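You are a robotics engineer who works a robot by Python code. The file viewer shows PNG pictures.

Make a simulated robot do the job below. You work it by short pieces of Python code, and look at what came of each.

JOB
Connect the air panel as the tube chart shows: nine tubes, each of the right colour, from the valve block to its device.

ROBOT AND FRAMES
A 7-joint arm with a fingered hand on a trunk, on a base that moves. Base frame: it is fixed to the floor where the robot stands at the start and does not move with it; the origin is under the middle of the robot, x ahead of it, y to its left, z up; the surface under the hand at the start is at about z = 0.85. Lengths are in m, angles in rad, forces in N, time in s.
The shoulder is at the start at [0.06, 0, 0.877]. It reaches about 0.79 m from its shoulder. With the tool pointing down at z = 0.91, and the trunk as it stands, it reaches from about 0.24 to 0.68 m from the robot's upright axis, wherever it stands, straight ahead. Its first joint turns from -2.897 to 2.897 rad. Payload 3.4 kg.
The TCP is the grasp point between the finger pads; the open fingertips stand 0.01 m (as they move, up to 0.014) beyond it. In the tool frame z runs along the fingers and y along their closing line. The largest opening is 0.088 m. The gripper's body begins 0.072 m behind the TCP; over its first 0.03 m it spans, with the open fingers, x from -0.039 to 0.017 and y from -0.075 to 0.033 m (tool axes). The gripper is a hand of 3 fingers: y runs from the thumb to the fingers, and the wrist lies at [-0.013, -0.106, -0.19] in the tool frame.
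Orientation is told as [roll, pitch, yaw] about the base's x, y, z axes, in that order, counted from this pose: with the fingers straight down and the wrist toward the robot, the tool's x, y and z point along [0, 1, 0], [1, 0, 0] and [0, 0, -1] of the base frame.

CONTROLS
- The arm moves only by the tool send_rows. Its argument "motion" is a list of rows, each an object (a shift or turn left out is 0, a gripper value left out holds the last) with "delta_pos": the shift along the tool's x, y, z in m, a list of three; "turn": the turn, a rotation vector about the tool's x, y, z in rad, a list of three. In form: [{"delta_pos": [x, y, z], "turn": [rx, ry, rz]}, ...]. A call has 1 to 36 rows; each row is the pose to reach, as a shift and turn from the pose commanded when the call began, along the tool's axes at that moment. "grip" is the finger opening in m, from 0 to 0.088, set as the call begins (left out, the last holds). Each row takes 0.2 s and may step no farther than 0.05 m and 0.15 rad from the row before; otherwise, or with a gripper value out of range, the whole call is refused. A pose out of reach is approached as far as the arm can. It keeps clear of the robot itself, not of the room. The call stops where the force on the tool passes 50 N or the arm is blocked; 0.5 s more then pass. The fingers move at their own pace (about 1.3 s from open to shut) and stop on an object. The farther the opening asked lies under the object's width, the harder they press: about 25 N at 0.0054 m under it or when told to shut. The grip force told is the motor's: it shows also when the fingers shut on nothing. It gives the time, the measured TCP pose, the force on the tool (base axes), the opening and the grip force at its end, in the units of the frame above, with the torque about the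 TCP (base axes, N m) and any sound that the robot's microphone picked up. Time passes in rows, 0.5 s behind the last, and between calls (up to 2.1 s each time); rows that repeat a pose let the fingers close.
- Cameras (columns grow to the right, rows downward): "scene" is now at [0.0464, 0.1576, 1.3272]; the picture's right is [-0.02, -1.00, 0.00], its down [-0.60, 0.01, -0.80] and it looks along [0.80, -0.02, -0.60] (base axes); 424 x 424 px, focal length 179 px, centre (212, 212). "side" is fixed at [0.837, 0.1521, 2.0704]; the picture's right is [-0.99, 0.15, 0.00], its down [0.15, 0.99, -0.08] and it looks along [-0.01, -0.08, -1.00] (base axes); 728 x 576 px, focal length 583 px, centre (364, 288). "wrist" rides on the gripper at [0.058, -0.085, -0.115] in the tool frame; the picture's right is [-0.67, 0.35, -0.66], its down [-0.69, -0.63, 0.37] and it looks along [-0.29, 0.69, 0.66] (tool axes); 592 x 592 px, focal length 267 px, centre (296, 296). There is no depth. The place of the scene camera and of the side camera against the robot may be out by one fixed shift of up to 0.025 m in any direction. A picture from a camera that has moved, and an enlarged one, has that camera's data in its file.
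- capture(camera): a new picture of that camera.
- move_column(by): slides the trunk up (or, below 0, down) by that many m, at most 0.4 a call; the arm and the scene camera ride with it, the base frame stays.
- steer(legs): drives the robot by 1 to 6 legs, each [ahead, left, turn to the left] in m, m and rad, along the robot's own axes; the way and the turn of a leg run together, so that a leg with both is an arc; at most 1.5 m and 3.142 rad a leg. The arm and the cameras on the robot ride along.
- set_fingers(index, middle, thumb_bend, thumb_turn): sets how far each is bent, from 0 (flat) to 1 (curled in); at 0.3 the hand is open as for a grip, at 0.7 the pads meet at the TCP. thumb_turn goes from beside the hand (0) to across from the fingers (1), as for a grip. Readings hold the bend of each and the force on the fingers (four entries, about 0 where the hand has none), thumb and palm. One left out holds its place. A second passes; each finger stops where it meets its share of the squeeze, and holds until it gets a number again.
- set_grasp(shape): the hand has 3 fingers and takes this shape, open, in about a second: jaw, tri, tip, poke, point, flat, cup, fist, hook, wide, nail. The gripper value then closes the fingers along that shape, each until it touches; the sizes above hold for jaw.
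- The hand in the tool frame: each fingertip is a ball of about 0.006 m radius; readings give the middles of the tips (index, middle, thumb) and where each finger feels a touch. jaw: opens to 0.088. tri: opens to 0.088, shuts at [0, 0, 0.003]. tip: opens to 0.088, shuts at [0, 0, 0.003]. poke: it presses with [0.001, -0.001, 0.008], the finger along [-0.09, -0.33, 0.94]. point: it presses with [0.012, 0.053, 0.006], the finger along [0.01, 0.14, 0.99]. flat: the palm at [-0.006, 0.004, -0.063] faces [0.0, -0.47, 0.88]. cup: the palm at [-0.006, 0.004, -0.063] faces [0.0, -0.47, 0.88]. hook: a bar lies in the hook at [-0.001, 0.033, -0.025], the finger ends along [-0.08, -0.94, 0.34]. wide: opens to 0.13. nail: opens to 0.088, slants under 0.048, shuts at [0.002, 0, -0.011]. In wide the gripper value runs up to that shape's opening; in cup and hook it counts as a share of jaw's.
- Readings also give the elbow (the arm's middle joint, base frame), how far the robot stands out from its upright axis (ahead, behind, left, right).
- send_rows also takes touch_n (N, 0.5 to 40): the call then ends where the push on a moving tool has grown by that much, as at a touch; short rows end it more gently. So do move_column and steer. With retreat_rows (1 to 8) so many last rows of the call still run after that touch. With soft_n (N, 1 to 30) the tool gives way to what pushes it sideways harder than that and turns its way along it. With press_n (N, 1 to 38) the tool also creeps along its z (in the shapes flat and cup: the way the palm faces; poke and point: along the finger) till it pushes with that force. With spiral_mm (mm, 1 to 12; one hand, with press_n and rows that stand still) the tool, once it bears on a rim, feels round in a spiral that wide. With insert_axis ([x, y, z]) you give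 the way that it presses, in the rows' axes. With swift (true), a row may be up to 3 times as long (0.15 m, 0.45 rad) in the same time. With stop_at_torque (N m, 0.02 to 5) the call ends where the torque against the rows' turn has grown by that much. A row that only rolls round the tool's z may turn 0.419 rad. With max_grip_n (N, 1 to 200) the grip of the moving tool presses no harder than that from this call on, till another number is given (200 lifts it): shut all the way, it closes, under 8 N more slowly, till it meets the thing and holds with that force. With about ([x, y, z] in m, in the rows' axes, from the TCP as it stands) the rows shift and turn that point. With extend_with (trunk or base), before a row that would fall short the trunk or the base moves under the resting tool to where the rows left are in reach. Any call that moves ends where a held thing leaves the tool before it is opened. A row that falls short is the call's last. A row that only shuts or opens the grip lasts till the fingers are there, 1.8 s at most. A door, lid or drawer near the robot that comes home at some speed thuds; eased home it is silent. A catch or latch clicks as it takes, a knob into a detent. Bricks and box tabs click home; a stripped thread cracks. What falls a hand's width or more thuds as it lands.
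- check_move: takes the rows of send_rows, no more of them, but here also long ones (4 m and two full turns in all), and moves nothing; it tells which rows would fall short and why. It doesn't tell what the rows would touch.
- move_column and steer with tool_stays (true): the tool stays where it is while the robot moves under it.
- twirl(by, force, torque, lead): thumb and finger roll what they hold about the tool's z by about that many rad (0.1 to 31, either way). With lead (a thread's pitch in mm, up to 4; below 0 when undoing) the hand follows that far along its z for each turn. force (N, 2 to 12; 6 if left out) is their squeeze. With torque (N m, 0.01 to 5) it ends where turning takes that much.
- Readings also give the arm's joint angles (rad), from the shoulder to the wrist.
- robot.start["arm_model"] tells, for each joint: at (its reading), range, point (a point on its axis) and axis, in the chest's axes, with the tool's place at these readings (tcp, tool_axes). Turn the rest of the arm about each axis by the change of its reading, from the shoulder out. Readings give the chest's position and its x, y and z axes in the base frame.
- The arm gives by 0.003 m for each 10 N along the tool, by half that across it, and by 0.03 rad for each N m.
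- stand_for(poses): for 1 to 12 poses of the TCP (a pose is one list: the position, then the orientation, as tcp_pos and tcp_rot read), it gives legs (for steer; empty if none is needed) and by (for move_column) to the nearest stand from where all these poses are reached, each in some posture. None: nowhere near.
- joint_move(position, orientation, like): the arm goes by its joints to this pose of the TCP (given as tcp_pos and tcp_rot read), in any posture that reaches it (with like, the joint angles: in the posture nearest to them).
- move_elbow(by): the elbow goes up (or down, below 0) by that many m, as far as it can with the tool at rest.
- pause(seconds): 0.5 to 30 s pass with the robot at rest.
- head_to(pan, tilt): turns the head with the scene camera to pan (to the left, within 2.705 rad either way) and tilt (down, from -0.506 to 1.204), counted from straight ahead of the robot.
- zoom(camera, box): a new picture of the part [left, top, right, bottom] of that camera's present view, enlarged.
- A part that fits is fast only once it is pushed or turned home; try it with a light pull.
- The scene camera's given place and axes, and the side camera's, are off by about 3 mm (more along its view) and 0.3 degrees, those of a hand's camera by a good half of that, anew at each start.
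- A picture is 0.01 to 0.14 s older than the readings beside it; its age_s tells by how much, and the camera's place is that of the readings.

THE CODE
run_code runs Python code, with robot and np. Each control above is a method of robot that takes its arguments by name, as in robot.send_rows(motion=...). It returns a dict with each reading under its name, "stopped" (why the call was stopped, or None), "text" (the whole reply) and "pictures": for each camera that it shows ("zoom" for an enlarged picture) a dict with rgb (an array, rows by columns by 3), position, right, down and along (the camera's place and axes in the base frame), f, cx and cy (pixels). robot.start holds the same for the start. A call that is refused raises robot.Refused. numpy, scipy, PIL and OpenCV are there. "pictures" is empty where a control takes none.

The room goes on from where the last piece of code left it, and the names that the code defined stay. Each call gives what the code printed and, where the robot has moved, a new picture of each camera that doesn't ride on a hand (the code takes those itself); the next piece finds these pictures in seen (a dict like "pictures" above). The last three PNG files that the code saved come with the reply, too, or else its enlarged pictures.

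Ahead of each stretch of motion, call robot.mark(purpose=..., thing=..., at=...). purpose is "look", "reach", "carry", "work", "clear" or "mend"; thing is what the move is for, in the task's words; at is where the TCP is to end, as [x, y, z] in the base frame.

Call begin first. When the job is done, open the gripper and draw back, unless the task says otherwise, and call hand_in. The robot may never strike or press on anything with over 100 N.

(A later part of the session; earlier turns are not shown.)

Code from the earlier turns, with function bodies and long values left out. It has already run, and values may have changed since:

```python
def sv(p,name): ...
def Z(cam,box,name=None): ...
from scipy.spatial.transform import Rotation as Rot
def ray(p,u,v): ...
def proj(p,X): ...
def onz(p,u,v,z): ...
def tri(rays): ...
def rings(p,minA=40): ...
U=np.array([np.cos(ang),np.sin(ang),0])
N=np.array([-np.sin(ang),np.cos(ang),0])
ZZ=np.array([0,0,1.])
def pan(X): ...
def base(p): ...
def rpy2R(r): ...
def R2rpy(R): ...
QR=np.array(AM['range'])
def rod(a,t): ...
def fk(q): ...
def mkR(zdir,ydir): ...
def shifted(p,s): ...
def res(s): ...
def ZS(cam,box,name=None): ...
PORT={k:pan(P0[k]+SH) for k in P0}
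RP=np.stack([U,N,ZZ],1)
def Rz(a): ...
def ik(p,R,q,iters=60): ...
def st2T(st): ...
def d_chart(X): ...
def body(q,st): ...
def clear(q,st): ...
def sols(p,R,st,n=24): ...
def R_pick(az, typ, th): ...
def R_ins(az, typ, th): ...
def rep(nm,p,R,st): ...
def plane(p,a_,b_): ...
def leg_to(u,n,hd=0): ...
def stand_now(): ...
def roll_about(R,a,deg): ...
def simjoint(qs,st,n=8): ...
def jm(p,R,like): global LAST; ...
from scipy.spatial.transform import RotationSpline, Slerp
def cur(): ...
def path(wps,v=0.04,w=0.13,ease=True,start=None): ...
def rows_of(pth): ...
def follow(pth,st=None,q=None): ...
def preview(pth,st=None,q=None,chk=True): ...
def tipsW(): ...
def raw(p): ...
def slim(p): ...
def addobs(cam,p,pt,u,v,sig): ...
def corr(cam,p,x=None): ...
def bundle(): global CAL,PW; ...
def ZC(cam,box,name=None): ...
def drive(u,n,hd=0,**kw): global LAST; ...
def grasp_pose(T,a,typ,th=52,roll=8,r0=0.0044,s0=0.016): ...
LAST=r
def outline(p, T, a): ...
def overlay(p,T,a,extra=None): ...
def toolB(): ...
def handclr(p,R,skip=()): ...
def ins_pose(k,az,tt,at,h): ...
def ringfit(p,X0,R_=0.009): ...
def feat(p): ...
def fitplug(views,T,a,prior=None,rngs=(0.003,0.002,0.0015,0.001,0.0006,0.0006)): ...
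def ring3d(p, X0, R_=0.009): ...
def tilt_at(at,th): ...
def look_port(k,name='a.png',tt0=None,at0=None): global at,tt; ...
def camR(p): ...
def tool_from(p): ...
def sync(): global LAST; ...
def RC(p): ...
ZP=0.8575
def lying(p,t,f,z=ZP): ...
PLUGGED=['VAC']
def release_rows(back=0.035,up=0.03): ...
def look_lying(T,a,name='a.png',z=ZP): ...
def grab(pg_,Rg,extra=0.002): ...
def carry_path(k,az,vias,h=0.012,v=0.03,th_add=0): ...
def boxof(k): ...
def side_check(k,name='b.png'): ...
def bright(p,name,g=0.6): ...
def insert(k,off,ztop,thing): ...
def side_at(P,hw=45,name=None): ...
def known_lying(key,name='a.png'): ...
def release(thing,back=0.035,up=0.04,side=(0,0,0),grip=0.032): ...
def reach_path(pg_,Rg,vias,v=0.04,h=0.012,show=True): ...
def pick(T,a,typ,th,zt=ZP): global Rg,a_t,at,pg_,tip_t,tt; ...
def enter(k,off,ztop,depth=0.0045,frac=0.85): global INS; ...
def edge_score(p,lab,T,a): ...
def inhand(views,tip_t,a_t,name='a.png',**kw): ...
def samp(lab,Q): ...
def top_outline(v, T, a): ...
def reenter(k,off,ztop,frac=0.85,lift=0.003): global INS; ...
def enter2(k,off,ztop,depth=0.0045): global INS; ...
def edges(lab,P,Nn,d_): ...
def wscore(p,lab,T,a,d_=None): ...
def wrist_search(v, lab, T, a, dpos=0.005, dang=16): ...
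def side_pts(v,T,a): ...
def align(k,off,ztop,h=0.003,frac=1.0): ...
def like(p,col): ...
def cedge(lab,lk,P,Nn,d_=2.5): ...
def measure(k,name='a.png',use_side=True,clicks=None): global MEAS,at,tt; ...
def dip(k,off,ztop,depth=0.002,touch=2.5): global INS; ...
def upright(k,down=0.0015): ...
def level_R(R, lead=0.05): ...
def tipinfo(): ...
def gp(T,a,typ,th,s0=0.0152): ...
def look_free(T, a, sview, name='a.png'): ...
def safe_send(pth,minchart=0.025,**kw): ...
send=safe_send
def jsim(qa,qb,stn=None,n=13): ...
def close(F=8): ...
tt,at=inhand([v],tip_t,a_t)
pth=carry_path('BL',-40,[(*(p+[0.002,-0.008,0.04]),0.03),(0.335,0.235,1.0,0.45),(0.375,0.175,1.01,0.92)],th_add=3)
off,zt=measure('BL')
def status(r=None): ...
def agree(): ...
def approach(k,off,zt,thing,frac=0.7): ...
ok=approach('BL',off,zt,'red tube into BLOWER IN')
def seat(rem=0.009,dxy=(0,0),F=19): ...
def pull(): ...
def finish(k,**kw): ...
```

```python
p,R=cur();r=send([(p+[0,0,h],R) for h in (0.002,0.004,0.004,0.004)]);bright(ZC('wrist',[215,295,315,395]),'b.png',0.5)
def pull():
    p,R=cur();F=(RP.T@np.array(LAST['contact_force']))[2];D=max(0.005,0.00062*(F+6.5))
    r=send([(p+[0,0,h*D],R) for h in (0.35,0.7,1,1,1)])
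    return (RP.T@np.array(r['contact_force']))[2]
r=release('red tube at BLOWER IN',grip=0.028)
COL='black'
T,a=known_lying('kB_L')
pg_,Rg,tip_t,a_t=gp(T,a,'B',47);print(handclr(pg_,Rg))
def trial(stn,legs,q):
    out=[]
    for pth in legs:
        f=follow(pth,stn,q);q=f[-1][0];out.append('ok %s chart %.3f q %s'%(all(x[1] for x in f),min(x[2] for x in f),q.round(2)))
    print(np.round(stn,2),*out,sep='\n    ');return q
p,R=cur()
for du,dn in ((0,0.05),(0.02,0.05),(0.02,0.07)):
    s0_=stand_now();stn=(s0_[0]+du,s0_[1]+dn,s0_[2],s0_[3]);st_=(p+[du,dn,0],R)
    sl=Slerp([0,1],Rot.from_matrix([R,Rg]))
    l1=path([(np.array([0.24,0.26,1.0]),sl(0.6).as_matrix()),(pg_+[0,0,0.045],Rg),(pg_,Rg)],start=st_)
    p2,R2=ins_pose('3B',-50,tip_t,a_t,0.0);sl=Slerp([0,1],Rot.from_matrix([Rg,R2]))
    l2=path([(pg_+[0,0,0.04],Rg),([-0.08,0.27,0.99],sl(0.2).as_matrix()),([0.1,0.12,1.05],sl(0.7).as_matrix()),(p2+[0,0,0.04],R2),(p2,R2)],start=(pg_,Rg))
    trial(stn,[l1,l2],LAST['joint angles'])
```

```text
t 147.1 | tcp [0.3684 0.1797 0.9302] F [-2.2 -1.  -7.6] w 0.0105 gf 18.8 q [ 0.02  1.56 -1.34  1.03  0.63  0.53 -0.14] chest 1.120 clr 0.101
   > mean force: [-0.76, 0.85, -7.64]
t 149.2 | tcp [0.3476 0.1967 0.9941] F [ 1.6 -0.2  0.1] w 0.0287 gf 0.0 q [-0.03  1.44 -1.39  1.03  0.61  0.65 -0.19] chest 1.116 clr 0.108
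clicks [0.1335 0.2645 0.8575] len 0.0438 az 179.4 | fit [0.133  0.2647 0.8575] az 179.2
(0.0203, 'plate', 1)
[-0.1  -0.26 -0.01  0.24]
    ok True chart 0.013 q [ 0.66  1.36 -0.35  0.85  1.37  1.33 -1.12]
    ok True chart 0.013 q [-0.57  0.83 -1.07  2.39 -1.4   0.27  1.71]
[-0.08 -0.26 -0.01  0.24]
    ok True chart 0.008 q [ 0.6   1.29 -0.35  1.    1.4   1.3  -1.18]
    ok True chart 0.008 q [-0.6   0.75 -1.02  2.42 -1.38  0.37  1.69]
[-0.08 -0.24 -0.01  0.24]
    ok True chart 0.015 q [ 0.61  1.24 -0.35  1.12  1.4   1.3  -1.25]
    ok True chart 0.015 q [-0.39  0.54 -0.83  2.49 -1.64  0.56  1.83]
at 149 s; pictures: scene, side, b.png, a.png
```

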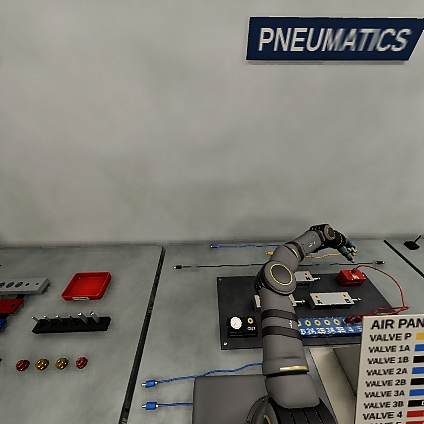

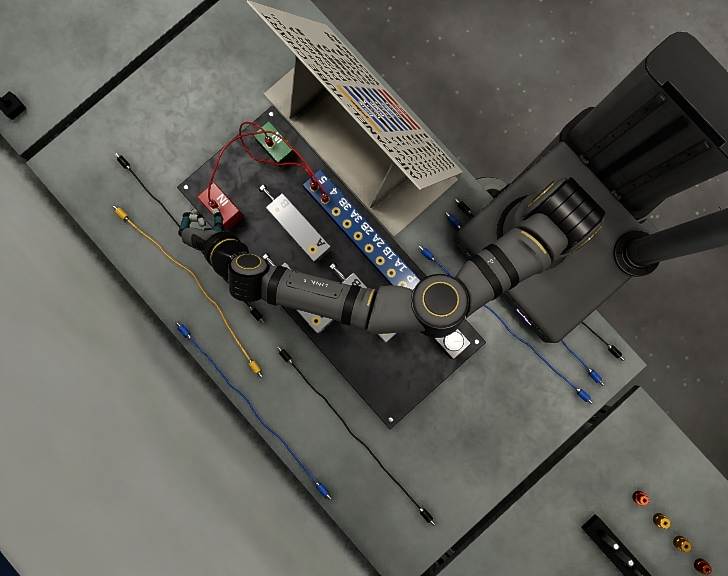

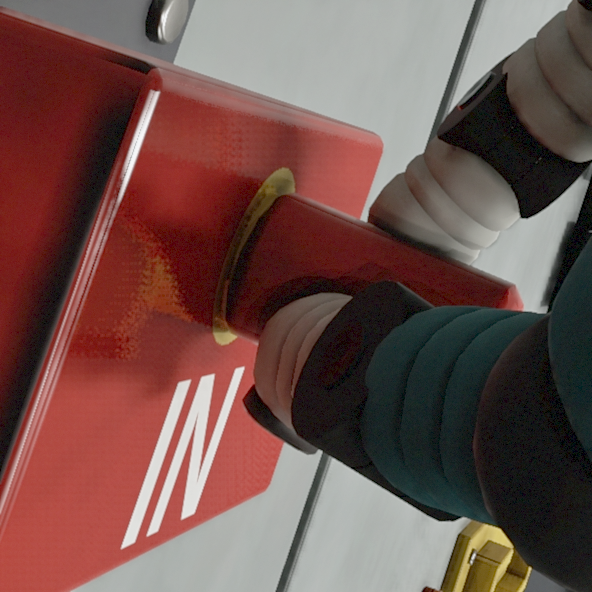

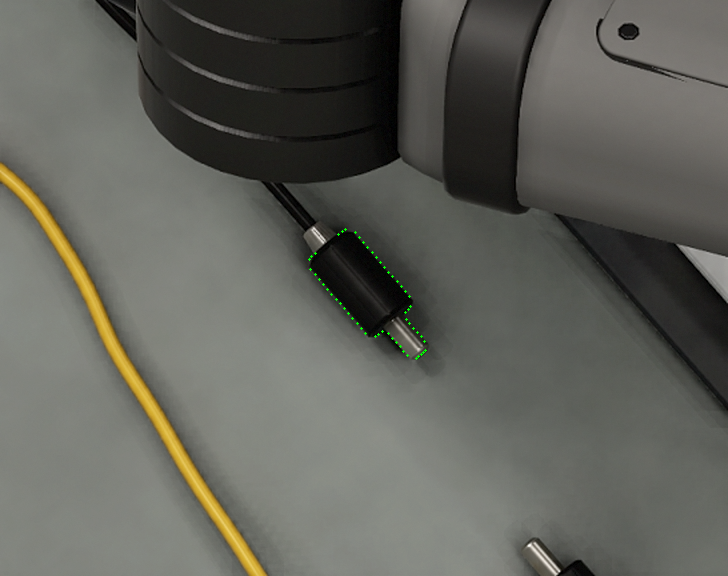

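```python
def family(p,R,stn,q,steps=60,h=0.06):
    # walk along the arm's self-motion from q, both ways
    c0,Rc=st2T(stn);pl,Rl=Rc.T@(p-c0),Rc.T@R;q,ok=ik(pl,Rl,q)
    if not ok: return []
    out=[q]
    for sg in (1,-1):
        qq=q.copy();prev=None
        for i in range(steps):
            t,Rt,pts,ax=fk(qq);J=np.vstack([np.cross(ax,t-pts).T,ax.T]);nv=np.linalg.svd(J)[2][-1]
            nv=nv*(np.sign(nv[2])*sg if prev is None else np.sign(nv@prev));prev=nv
            qn,ok=ik(pl,Rl,np.clip(qq+nv*h,QR[:,0]+.03,QR[:,1]-.03))
            if not ok or np.linalg.norm(qn-qq)<h*0.3: break
            qq=qn;out.append(qq) if sg>0 else out.insert(0,qq)
    return out
for dn in (0.035,0.05):
  s0_=stand_now();stn=(s0_[0],s0_[1]+dn,s0_[2],s0_[3])
  pg_,Rg,tip_t,a_t=gp(T,a,'B',47)
  F_=family(pg_,Rg,stn,[0.6,1.36,-0.35,0.85,1.37,1.33,-1.12],30,0.08)
  for q in F_[:31:5]:
    p2,R2=ins_pose('3B',-55,tip_t,a_t,0.0);sl=Slerp([0,1],Rot.from_matrix([Rg,R2]))
    l2=path([(pg_+[0,0,0.04],Rg),([-0.08,0.27,0.99],sl(0.2).as_matrix()),([0.1,0.14,1.04],sl(0.75).as_matrix()),(p2+[0,0,0.04],R2),(p2,R2)],start=(pg_,Rg))
    f=follow(l2,stn,q);print(dn,q.round(2),'clr %.3f'%clear(q,stn),'elb',body(q,stn)[2][3].round(2),'-> 3B',all(x[1] for x in f),'%.3f'%min(x[2] for x in f),f[-1][0].round(2))
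```

```text
0.035 [ 0.4   1.89 -1.77  0.72  2.83  1.73 -0.82] clr 0.059 elb [ 0.03 -0.    1.04] -> 3B True 0.062 [-0.89  2.03 -1.49  2.28  1.58  0.88 -0.6 ]
0.035 [ 0.39  1.79 -1.51  0.72  2.55  1.69 -0.9 ] clr 0.057 elb [0.03 0.   1.06] -> 3B True 0.060 [-0.89  2.03 -1.49  2.28  1.58  0.88 -0.6 ]
0.035 [ 0.41  1.68 -1.25  0.72  2.28  1.63 -0.97] clr 0.051 elb [0.04 0.   1.08] -> 3B True 0.054 [-0.89  2.03 -1.49  2.28  1.58  0.88 -0.6 ]
0.035 [ 0.46  1.58 -1.    0.72  2.01  1.55 -1.02] clr 0.043 elb [0.05 0.   1.09] -> 3B True 0.045 [-0.84  1.68 -1.4   2.28  1.34  0.57 -0.55]
0.035 [ 0.53  1.5  -0.73  0.72  1.75  1.46 -1.05] clr 0.032 elb [ 0.06 -0.01  1.11] -> 3B True 0.032 [-0.77  1.34 -1.3   2.28  0.86  0.31 -0.24]
0.035 [ 0.62  1.44 -0.47  0.72  1.48  1.37 -1.05] clr 0.017 elb [ 0.07 -0.01  1.12] -> 3B True 0.014 [-0.71  1.17 -1.23  2.28  0.24  0.22  0.29]
0.035 [ 0.72  1.41 -0.2   0.72  1.22  1.29 -1.03] clr 0.002 elb [ 0.08 -0.03  1.13] -> 3B True -0.003 [-0.63  1.   -1.14  2.28 -0.52  0.24  0.97]
0.05 [ 0.35  1.92 -1.75  0.85  2.83  1.8  -0.85] clr 0.074 elb [0.02 0.02 1.03] -> 3B False 0.076 [-0.91  2.03 -1.47  2.33  1.63  0.87 -0.65]
0.05 [ 0.34  1.8  -1.53  0.85  2.58  1.76 -0.94] clr 0.073 elb [0.02 0.02 1.05] -> 3B True 0.075 [-0.91  2.03 -1.47  2.33  1.63  0.87 -0.65]
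0.05 [ 0.36  1.68 -1.28  0.85  2.31  1.69 -1.02] clr 0.067 elb [0.03 0.03 1.08] -> 3B True 0.069 [-0.91  2.03 -1.47  2.33  1.63  0.87 -0.65]
0.05 [ 0.41  1.57 -1.03  0.85  2.05  1.6  -1.08] clr 0.057 elb [0.04 0.02 1.1 ] -> 3B True 0.058 [-0.86  1.71 -1.4   2.33  1.44  0.59 -0.63]
0.05 [ 0.49  1.47 -0.78  0.85  1.79  1.5  -1.12] clr 0.044 elb [0.05 0.02 1.12] -> 3B True 0.044 [-0.78  1.34 -1.3   2.33  0.96  0.28 -0.35]
0.05 [ 0.59  1.39 -0.52  0.85  1.53  1.4  -1.13] clr 0.028 elb [0.06 0.   1.13] -> 3B True 0.026 [-0.72  1.16 -1.23  2.33  0.3   0.18  0.23]
0.05 [ 0.7   1.35 -0.25  0.85  1.28  1.3  -1.11] clr 0.009 elb [ 0.08 -0.01  1.14] -> 3B True 0.005 [-0.64  0.99 -1.15  2.33 -0.64  0.21  1.08]
at 149 s; pictures: none, as the robot has not moved
```

```python
def drive_by(du,dn):
    global LAST
    h=LAST['robot x, y, heading'][2];v=Rz(-h)@(du*U+dn*N)
    r=robot.steer(legs=[[float(v[0]),float(v[1]),0.0]]);LAST=r;sync();status(r);print('stand',np.round(stand_now(),3))
def hover_q(pg_,Rg,q,h=0.05,stn=None):
    ph_=pg_+[0,0,h]-0.015*Rg[:,2];f=follow(path([(ph_,Rg)],v=0.02,start=(pg_,Rg)),stn,q);return ph_,f[-1][0]
def jgo(ph_,Rg,qh,minh=0.02):
    c1,h1=jsim(np.array(LAST['joint angles']),qh)
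    if c1<0.025 or h1<minh: raise RuntimeError('joint path not safe')
    r=jm(ph_,Rg,qh);sync();status(r)
robot.mark(purpose='reach',thing='black tube',at=list(base(pg_)))
drive_by(0,0.05)
stn=stand_now();c0,Rc=st2T(stn)
qg,ok=ik(Rc.T@(pg_-c0),Rc.T@Rg,[0.46,1.5,-0.86,0.85,1.87,1.53,-1.11]);print(qg.round(2),ok,clear(qg,stn))
ph_,qh=hover_q(pg_,Rg,qg,0.07);print(qh.round(2));jsim(np.array(LAST['joint angles']),qh)
```

```text
t 150.4 | tcp [0.3484 0.2448 0.9948] F [-0.1 -0.2 -1.2] w 0.0287 gf 0.0 q [-0.03  1.44 -1.39  1.03  0.61  0.65 -0.19] chest 1.116 clr 0.113
stand [-0.097 -0.264 -0.014  0.24 ]
[ 0.45  1.49 -0.86  0.86  1.87  1.53 -1.11] True 0.047434004662861504
[ 0.43  1.34 -0.92  0.91  1.82  1.63 -1.02]
  chart [0.113 0.103 0.093 0.08  0.068 0.055 0.043] hand 0.020 tcp box [0.17  0.21  0.871] [0.35  0.264 0.992]
at 150 s; pictures: scene, side
```

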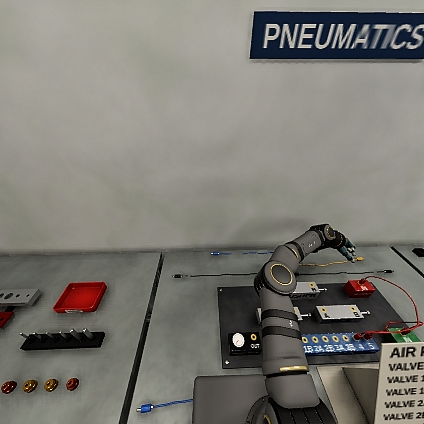

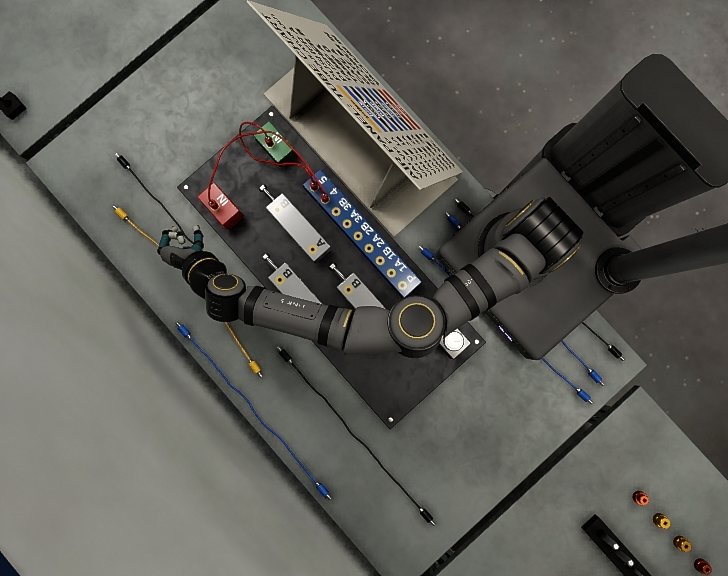

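```python
qg,ok=ik(Rc.T@(pg_-c0),Rc.T@Rg,[0.44,1.52,-0.93,0.85,1.95,1.56,-1.1])
ph_,qh=hover_q(pg_,Rg,qg,0.14);print(qh.round(2))
jgo(ph_,Rg,qh,0.045)
pth=reach_path(pg_,Rg,[],h=0.013,v=0.03)
r=send(pth)
Tw,aw=look_lying(T,a)
```

```text
[ 0.39  1.24 -1.04  0.92  1.85  1.72 -0.92]
  chart [0.113 0.104 0.094 0.082 0.069 0.057 0.046] hand 0.041 tcp box [0.17  0.216 0.911] [0.35  0.264 1.011]
Traceback (most recent call last):
  File "code94", line 4, in <module>
    jgo(ph_,Rg,qh,0.045)
    ~~~^^^^^^^^^^^^^^^^^
  File "code93", line 10, in jgo
    if c1<0.025 or h1<minh: raise RuntimeError('joint path not safe')
                            ^^^^^^^^^^^^^^^^^^^^^^^^^^^^^^^^^^^^^^^^^
RuntimeError: joint path not safe
at 150 s; pictures: none, as the robot has not moved
```

```python
jgo(ph_,Rg,qh,0.035)
pth=reach_path(pg_,Rg,[],h=0.013,v=0.03)
r=send(pth)
Tw,aw=look_lying(T,a)
```

```text
chart [0.113 0.104 0.094 0.082 0.069 0.057 0.046] hand 0.041 tcp box [0.17  0.216 0.911] [0.35  0.264 1.011]
t 152.3 | tcp [0.1702 0.2634 1.0105] F [-0.2 -0.3  0.4] w 0.0287 gf 0.0 q [ 0.44  1.21 -0.94  0.89  1.76  1.68 -0.92] chest 1.115 clr 0.038
7 rows ok True chart 0.041 hand (0.0284, 'pusher', 2) at grasp (0.0203, 'plate', 1) q [ 0.46  1.49 -0.84  0.85  1.85  1.52 -1.11] maxdq 0.05 elbow [0.05 0.02 1.11]
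t 154.1 | tcp [0.1599 0.2665 0.8732] F [-0.6 -0.4 -0.3] w 0.0287 gf 0.1 q [ 0.46  1.47 -0.84  0.86  1.85  1.54 -1.09] chest 1.117 clr 0.046
wrist fit [0.1347 0.2643 0.8575] d [ 0.0017 -0.0005 -0.    ] az 179.5 [-1.      0.0083 -0.0019]
at 154 s; pictures: scene, side, a.png
```

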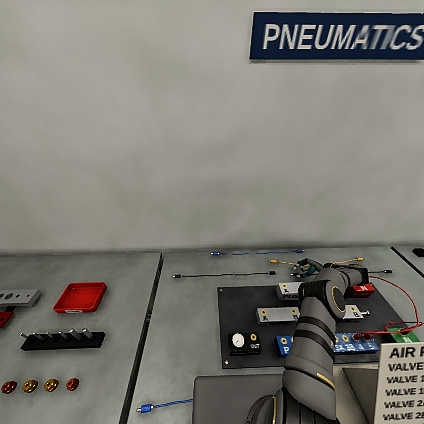

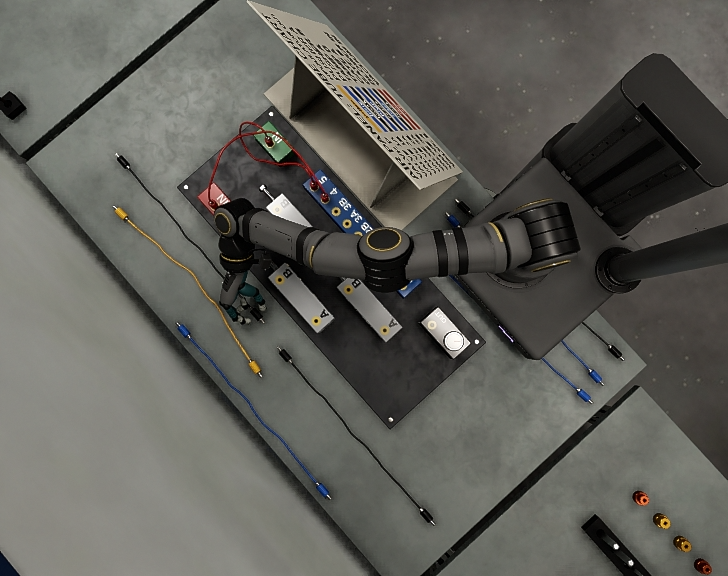

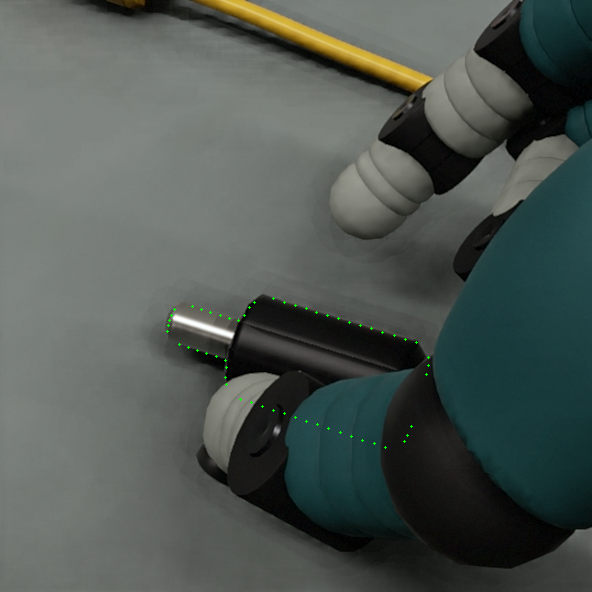

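```python
def pick(T,a,typ,th,zt=ZP):
    global tt,at,pg_,Rg,tip_t,a_t
    pg_,Rg,tip_t,a_t=gp(T,a,typ,th);grab(pg_,Rg)
    if max(tipsW()[[0,2]][:,2])<zt+0.0032:
        r=close()
        if r['gripper_width']<0.009: print('BAD GRIP');return False
        v=ZC('wrist',[225,305,325,405] if typ=='B' else [235,295,335,395]);tt,at=inhand([v],tip_t,a_t);return True
    print('TOO HIGH');return False
if pick((T+Tw)/2,a,'B',47):
    p,R=cur()
    for az in (-48,-55):
        pth=carry_path('3B',az,[(*(p+[-0.012,0.003,0.045]),0.01),(-0.055,0.28,1.01,0.15),(0.06,0.2,1.08,0.55),(0.205,0.07,1.085,0.92)],th_add=5)
    print(np.array([np.r_[x[0],x[2]] for x in follow(pth)])[::2].round(2))
```

```text
t 155.8 | tcp [0.1601 0.2656 0.8586] F [0.3 0.3 0.5] w 0.0287 gf 0.1 q [ 0.48  1.5  -0.84  0.82  1.84  1.52 -1.1 ] chest 1.117 clr 0.045
tips z [np.float64(0.8567), np.float64(0.8573)]
t 157.6 | tcp [0.1601 0.2656 0.8583] F [ 0.3  0.6 -0.3] w 0.015 gf 3.7 q [ 0.48  1.5  -0.84  0.82  1.84  1.52 -1.1 ] chest 1.117 clr 0.045
   > mean force: [0.16, -0.11, 0.59]
t 158.1 | tcp [0.1601 0.2657 0.8584] F [-1.5  0.6  0.4] w 0.015 gf 3.8 q [ 0.48  1.5  -0.84  0.82  1.84  1.52 -1.1 ] chest 1.117 clr 0.045
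[[-0.0006, 0.0113, 0.0028], [-0.0073, -0.0033, -0.0455], [-0.0005, -0.0129, 0.0021]]
score 10.5 tip_t [ 0.0189 -0.0004  0.018 ] a_t [ 0.7284 -0.0124  0.6851] theta 46.8 tip(panel) [0.1348 0.2644 0.8581] axis [-0.9999 -0.0039 -0.0094]
3B -48 30 rows ok True chart 0.048 hand (0.0153, 'plug4', 3) seat (0.013, 'plug4', 3) q [-0.81  1.39 -1.2   2.37  1.22  0.13 -0.6 ] maxdq 0.16
3B -55 30 rows ok True chart 0.048 hand (0.0126, 'plug4', 3) seat (0.0098, 'plug4', 3) q [-0.84  1.57 -1.27  2.28  1.08  0.38 -0.33] maxdq 0.16
[[ 0.44  1.45 -0.85  0.88  1.83  1.53 -1.1   0.05]
 [ 0.26  1.26 -0.91  1.16  1.79  1.53 -1.12  0.07]
 [ 0.03  1.1  -0.97  1.44  1.76  1.46 -1.13  0.11]
 [-0.2   0.97 -1.03  1.63  1.73  1.35 -1.09  0.13]
 [-0.44  0.86 -1.11  1.76  1.68  1.22 -1.    0.14]
 [-0.69  0.8  -1.29  1.79  1.48  1.1  -0.77  0.14]
 [-0.82  0.82 -1.5   1.78  1.23  1.09 -0.6   0.14]
 [-0.86  0.88 -1.65  1.78  1.07  1.1  -0.54  0.14]
 [-0.87  0.98 -1.74  1.81  0.95  1.07 -0.52  0.14]
 [-0.83  1.05 -1.77  1.86  0.89  1.   -0.56  0.14]
 [-0.77  1.12 -1.79  1.92  0.85  0.91 -0.59  0.14]
 [-0.77  1.27 -1.81  2.03  0.81  0.79 -0.56  0.14]
 [-0.84  1.35 -1.73  2.22  0.86  0.63 -0.56  0.12]
 [-0.87  1.42 -1.56  2.33  0.95  0.5  -0.5   0.11]
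 [-0.86  1.51 -1.38  2.32  1.03  0.42 -0.39  0.1 ]]
at 158 s; pictures: scene, side, a.png
```

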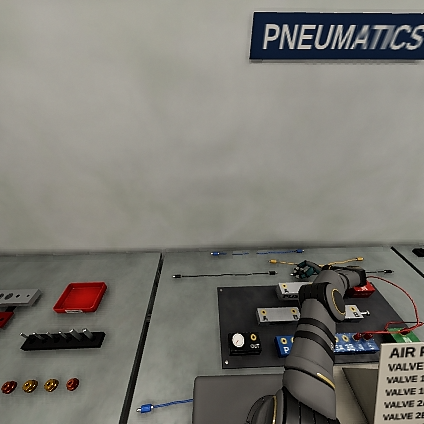

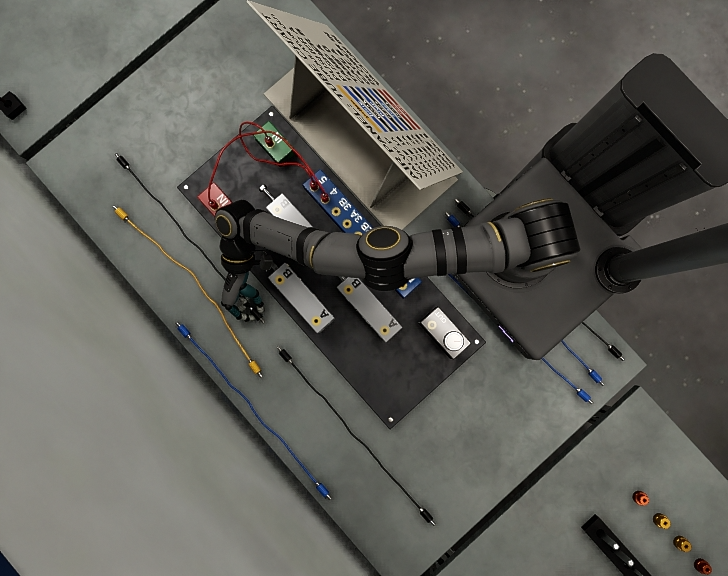

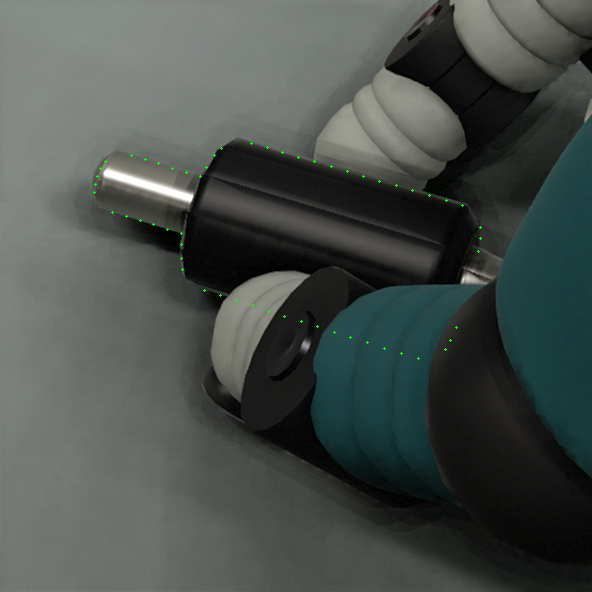

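```python
p,R=cur();robot.mark(purpose='carry',thing='black tube to VALVE 3B',at=list(base(PORT['3B']+[0,0,0.04])))
r=send(path([(p+[-0.008,0.002,0.035],R)],v=0.016),grip=0.0,max_grip_n=9);print(r['finger forces'],r['fingertips'])
```

```text
t 159.5 | tcp [0.1513 0.2663 0.8935] F [-0.   0.1 -0.6] w 0.015 gf 4.0 q [ 0.41  1.39 -0.85  0.95  1.81  1.55 -1.1 ] chest 1.117 clr 0.051
[2.9, 0.0, 0.1, 0.0, 2.8, 0.0] [[-0.0006, 0.0113, 0.0028], [-0.0073, -0.0033, -0.0455], [-0.0005, -0.0129, 0.0021]]
at 160 s; pictures: scene, side
```

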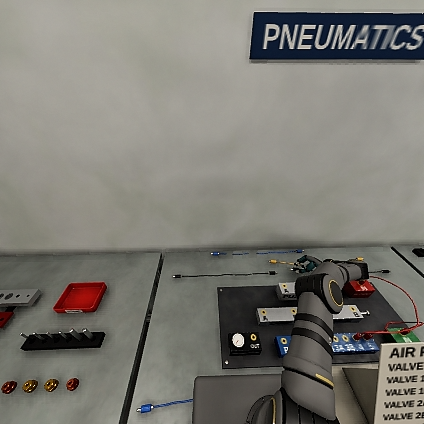

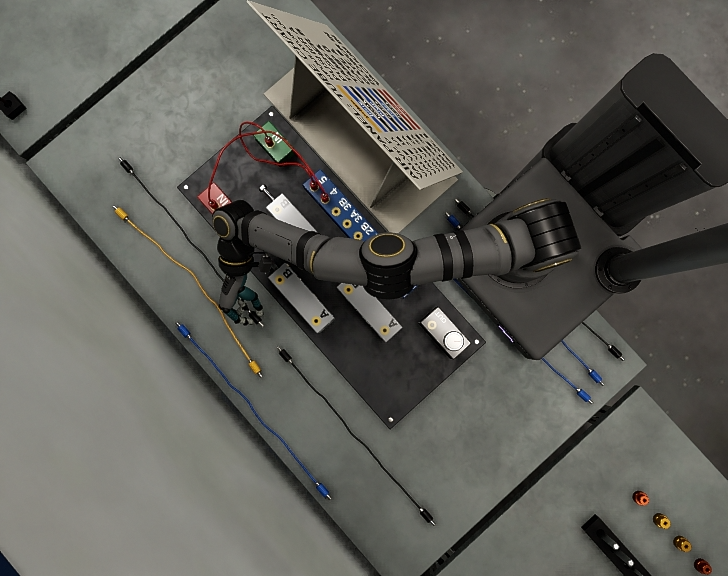

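```python
def close(F=19):
    p,R=cur();r=send([(p,R)]*5,grip=0.0,max_grip_n=F)
    if r['grasp_force']<0.3*F: r=send([(p,R)]*2)
    print(r['fingertips']);return r
p,R=cur()
pth=carry_path('3B',-51,[(-0.055,0.28,1.01,0.15),(0.06,0.2,1.08,0.55),(0.205,0.07,1.085,0.92)],th_add=5)
r=send(pth,grip=0.0,max_grip_n=19)
off,zt=measure('3B')
ZC('side',[150,130,400,330],'b.png');
```

```text
3B -51 29 rows ok True chart 0.060 hand (0.0141, 'plug4', 3) seat (0.0116, 'plug4', 3) q [-0.82  1.46 -1.23  2.33  1.1   0.23 -0.42] maxdq 0.17
t 166.6 | tcp [0.1985 0.0044 0.9319] F [-0.1  0.8 -0.3] w 0.0131 gf 8.7 q [-0.86  1.46 -1.34  2.36  1.11  0.32 -0.49] chest 1.116 clr 0.096
wrist only: score 12.7 ring-tip [ 0.0034 -0.0034 -0.0137] axis [-0.0312  0.0207 -0.9993]
side: top score 1.14 depth -0.0003 lateral 0.0000; bottom score 0.74 dd -0.0006
joint: ring-tip [ 0.0045 -0.0037 -0.0139] axis [-0.0526  0.0273 -0.9982] theta 54.6 ring [ 0.2022 -0.0009  0.8919] ft [[0.001, 0.0113, 0.0027], [0.001, -0.0105, 0.0017]]
at 167 s; pictures: scene, side, a.png, b.png
```

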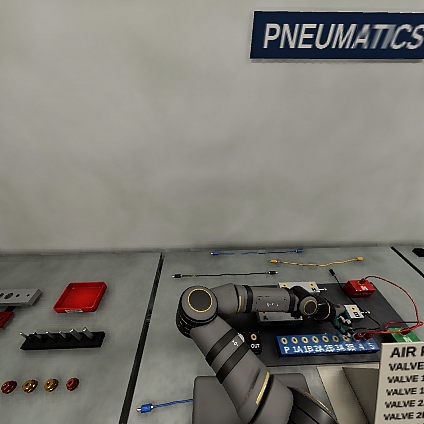

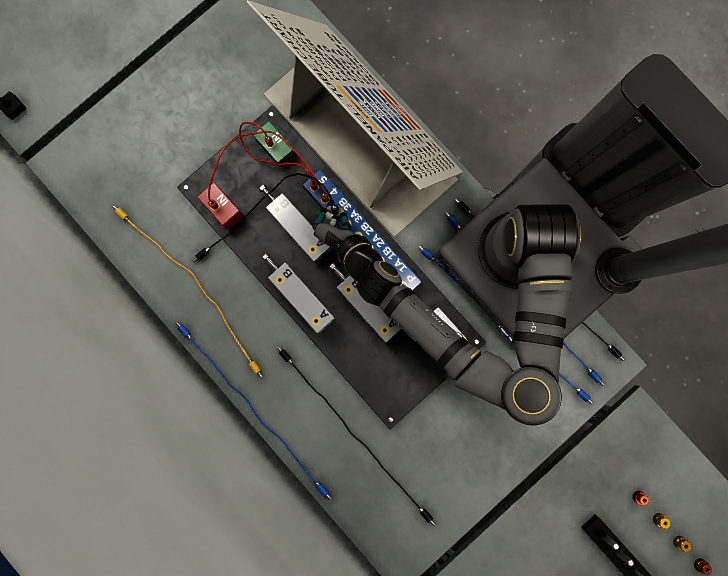

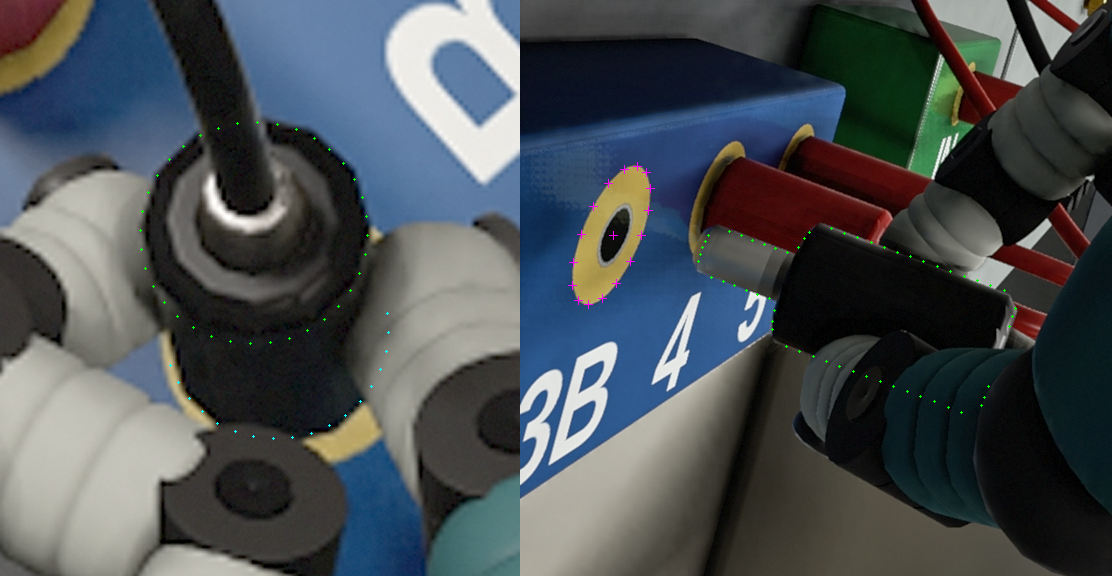

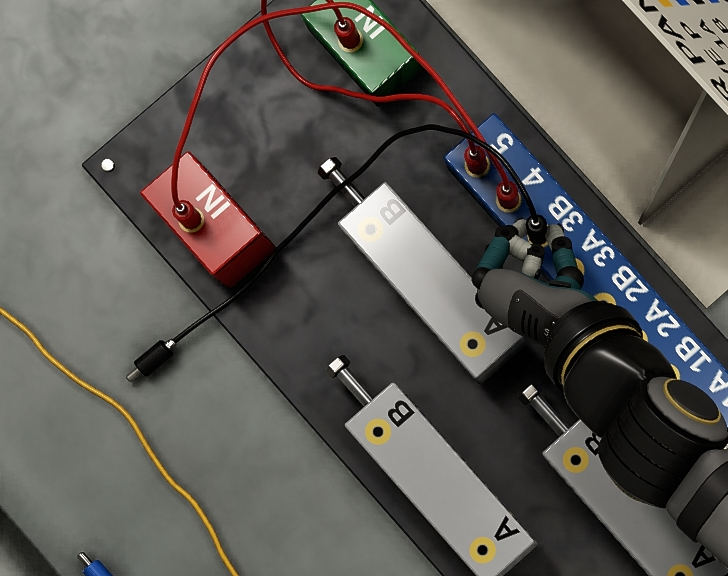

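```python
def align(k,off,ztop,h=0.003,frac=1.0,**kw):
    p,R=cur();T=p+R@tt;a=R@at;ax=np.cross(a,-ZZ);ang_=np.arcsin(np.linalg.norm(ax));Rn=Rot.from_rotvec(ax/(np.linalg.norm(ax)+1e-9)*ang_*frac).as_matrix()@R
    X=np.array([T[0]+off[0],T[1]+off[1],ztop]);hc=handclr(X+[0,0,-0.015]-Rn@tt,Rn,skip=boxof(k));print('seat clearance',hc)
    if hc[0]<0.002: raise RuntimeError('no room at seat')
    n=int(max(2,np.ceil(ang_*frac/0.07),np.ceil(np.linalg.norm(X+[0,0,h]-T)/0.006)));sl=Slerp([0,1],Rot.from_matrix([R,Rn]));pth=[]
    for s in np.linspace(0,1,n+1)[1:]:
        Q=sl(s).as_matrix();pth.append((T+(X+[0,0,h]-T)*s-Q@tt,Q))
    return send(pth+[pth[-1]],**kw)
_ring3d=ring3d;RING_FIX=None
def ring3d(p,X0,R_=0.009):
    X=_ring3d(p,X0,R_)
    if RING_FIX is not None:  # keep the distance found before the stem hid part of the ring
        C=np.array(p['position']);X=C+(X-C)*np.linalg.norm(RING_FIX-C)/np.linalg.norm(X-C)
    return X
def approach(k,off,zt,thing,frac=0.7,auto=True):
    global RING_FIX
    RING_FIX=None
    robot.mark(purpose='work',thing=thing,at=list(base(PORT[k]+[0,0,0.0135])))
    align(k,off,zt,0.004,frac,grip=0.0,max_grip_n=13)
    off,zt=measure(k,'b.png')
    if agree()>0.0025 or np.linalg.norm(off[:2])>0.003: print('CHECK');return False
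    dip(k,off,zt,0.004,3.5);tipinfo()
    off,zt=measure(k,'c.png');p,R=cur();a=R@at
    ok=off[2]>0.0012 and np.linalg.norm(off[:2])<0.0016 and np.linalg.norm(a[:2])<0.11
    if ok and auto: return finish(k,dxy=(a[0]*0.02,a[1]*0.02))
    print('STOP after dip',ok);return False
approach('3B',off,zt,'black tube into VALVE 3B',0.5)
```

```text
seat clearance (0.0085, 'plug4', 3)
t 167.6 | tcp [ 0.2037 -0.0016  0.9236] F [ 0.2  0.1 -0.9] w 0.0132 gf 6.1 q [-0.85  1.51 -1.3   2.35  1.15  0.3  -0.49] chest 1.116 clr 0.088
wrist only: score 13.1 ring-tip [-0.0032  0.002  -0.0046] axis [ 0.0488  0.0165 -0.9987]
side: top score 1.11 depth 0.0006 lateral 0.0007; bottom score 0.68 dd -0.0022
joint: ring-tip [-0.0008  0.0013 -0.0048] axis [-0.0309  0.0419 -0.9986] theta 56.2 ring [0.202  0.0009 0.8929] ft [[-0.0001, 0.0116, 0.0031], [0.0017, -0.012, 0.0017]]
CHECK
at 168 s; pictures: scene, side, b.png
```

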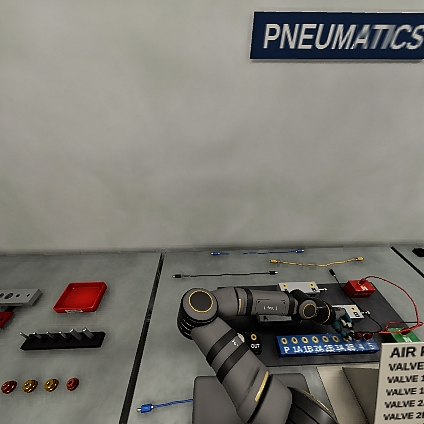

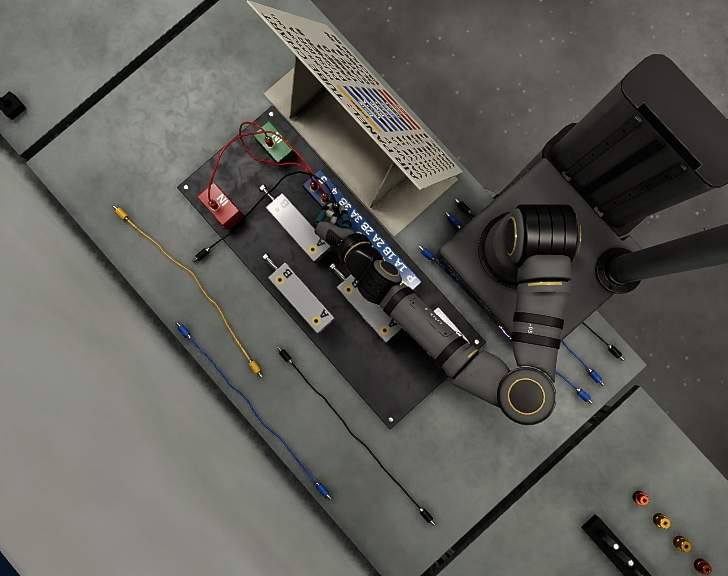

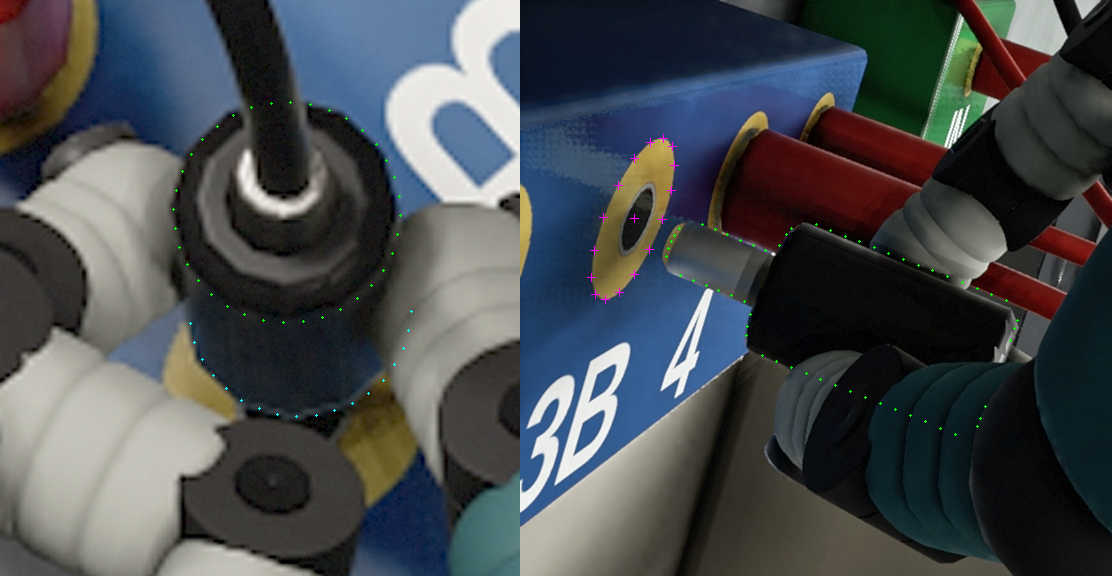

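```python
def dip_seat(k,off,zt,auto=True):
    dip(k,off,zt,0.004,3.5);tipinfo()
    off,zt=measure(k,'c.png');p,R=cur();a=R@at
    ok=off[2]>0.0012 and np.linalg.norm(off[:2])<0.0016 and np.linalg.norm(a[:2])<0.11
    if ok and auto: return finish(k,dxy=(a[0]*0.02,a[1]*0.02))
    print('STOP after dip',ok);return False
dip_seat('3B',MEAS['off'],MEAS['ztop'])
```

```text
t 170.6 | tcp [0.2028 0.0014 0.9144] F [1.3 0.8 3. ] w 0.0126 gf 11.8 q [-0.85  1.53 -1.27  2.33  1.15  0.29 -0.46] chest 1.116 clr 0.089
   > stopped in row 9: the force on the tool changed by as much as was asked; the commanded pose now lies on the ro
depth 0.0056 [[0.0009, 0.0112, 0.0035], [-0.0077, -0.0021, -0.049], [-0.0006, -0.0111, 0.0026]]
   thumb-index dz 0.0012 mid y 0.0000 mid [ 0.2044 -0.0009  0.912 ]
wrist only: score 11.5 ring-tip [-0.0002  0.0003  0.0033] axis [-0.0606 -0.0088 -0.9981]
side: top score 1.09 depth -0.0002 lateral 0.0009; bottom score 0.48 dd -0.0036
joint: ring-tip [ 0.0049 -0.0013  0.0024] axis [-0.1923  0.0317 -0.9808] theta 61.6 ring [0.2022 0.0016 0.8918] ft [[0.0009, 0.0112, 0.0035], [-0.0006, -0.0111, 0.0026]]
STOP after dip False
at 171 s; pictures: scene, side, c.png
```

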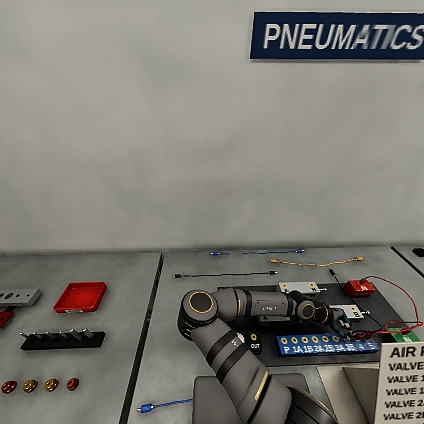

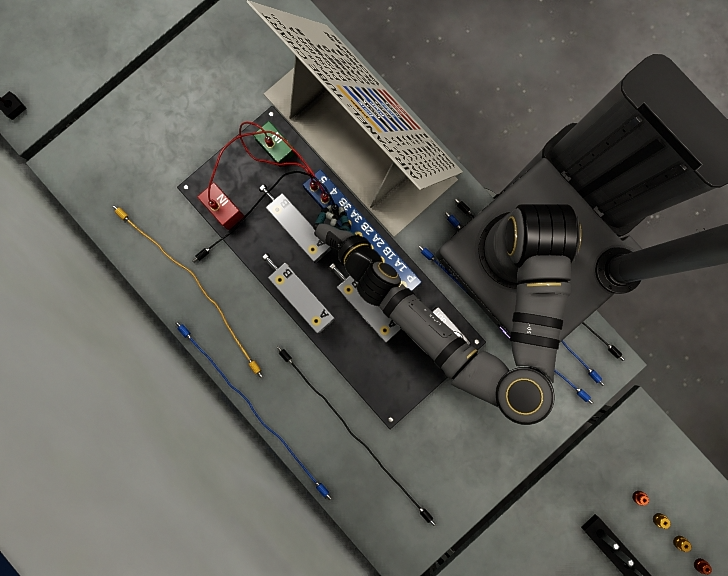

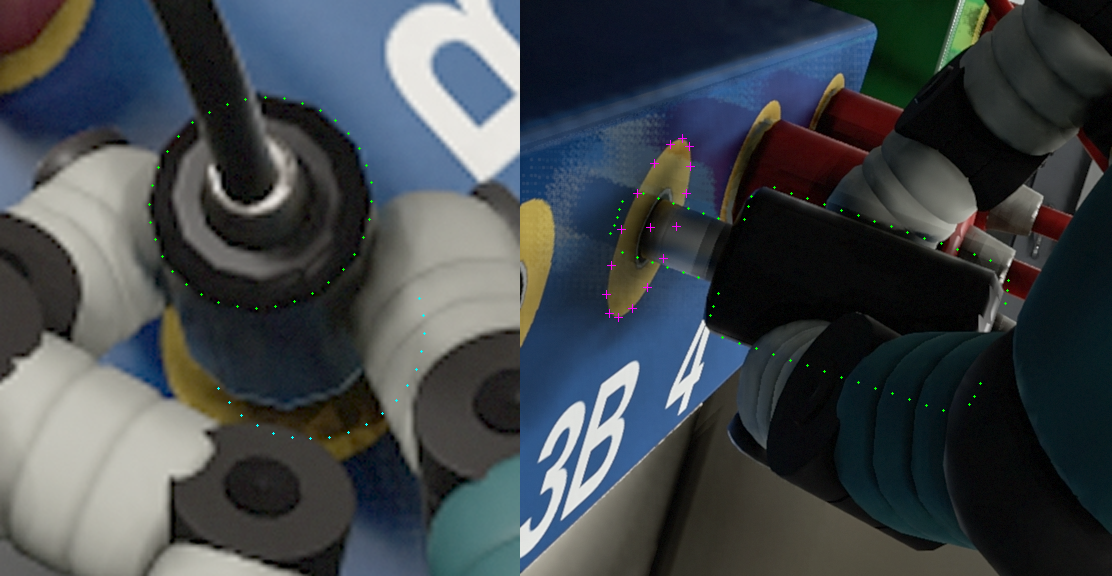

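```python
def top_off():
    p,R=cur();a=R@at;return MEAS['off'][:2]+a[:2]*0.0365
def dip_seat(k,off,zt,auto=True):
    dip(k,off,zt,0.004,3.5);tipinfo()
    measure(k,'c.png');o=MEAS['off0'];p,R=cur();vd=(PORT[k]-pan(MEAS['v']['position']))[:2];vd/=np.linalg.norm(vd)
    lat=abs(o[0]*vd[1]-o[1]*vd[0]);to=top_off();print('lateral %.4f depth %.4f top'%(lat,o[2]),to)
    ok=o[2]>0.0015 and lat<0.0012 and np.linalg.norm(to)<0.0042
    if ok and auto: return finish(k,dxy=tuple(to*0.62),rem=0.0115-min(o[2],0.004))
    print('STOP after dip',ok);return False
def approach(k,off,zt,thing,frac=0.7,auto=True):
    robot.mark(purpose='work',thing=thing,at=list(base(PORT[k]+[0,0,0.0135])))
    align(k,off,zt,0.004,frac,grip=0.0,max_grip_n=13)
    off,zt=measure(k,'b.png')
    if agree()>0.0028 or np.linalg.norm(off[:2])>0.003: print('CHECK');return False
    return dip_seat(k,off,zt,auto)
print(top_off())
finish('3B',dxy=tuple(top_off()*0.62),rem=0.008)
```

```text
[-0.0021 -0.0001]
t 172.9 | tcp [0.201  0.0013 0.9036] F [ 1.7  2.2 15.3] w 0.0105 gf 19.0 q [-0.86  1.56 -1.23  2.32  1.16  0.28 -0.42] chest 1.116 clr 0.087
   > heard: snap
   thumb-index dz 0.0017 mid y 0.0006 mid [0.2026 0.0003 0.9038]
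sank 0.0101
t 174.2 | tcp [0.2022 0.0002 0.9092] F [  0.9   0.3 -11.4] w 0.0098 gf 18.7 q [-0.85  1.53 -1.25  2.34  1.15  0.28 -0.44] chest 1.116 clr 0.087
   > mean force: [1.47, -0.87, -9.62]
SEATED 3B pull -11.4
at 174 s; pictures: scene, side, a.png
```

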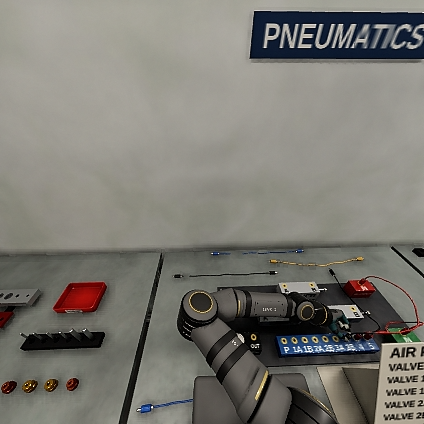

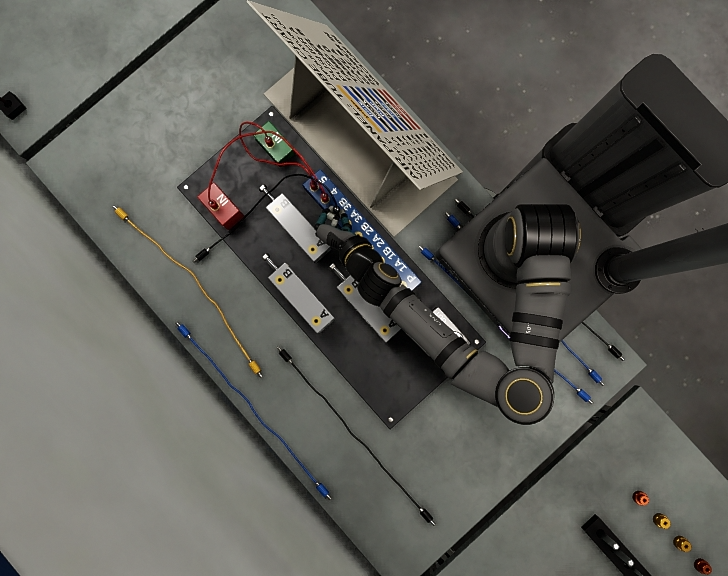

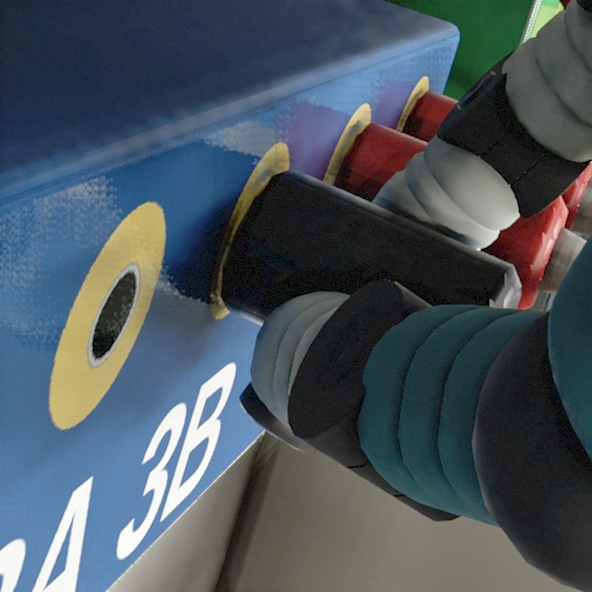

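```python
def pull():
    p,R=cur();F=(RP.T@np.array(LAST['contact_force']))[2];D=max(0.005,0.00056*(F+5))
    r=send([(p+[0,0,h*D],R) for h in (0.35,0.7,1,1,1)])
    return (RP.T@np.array(r['contact_force']))[2]
r=release('black tube at VALVE 3B',grip=0.024)
tv=side_at([0.33,0.27,ZP],32,'a.png')
```

```text
t 176.4 | tcp [0.1816 0.0199 0.9703] F [ 0.  -0.1 -0.5] w 0.0248 gf 0.0 q [-0.97  1.56 -1.47  2.34  1.02  0.5  -0.43] chest 1.119 clr 0.121
at 176 s; pictures: scene, side, a.png
```

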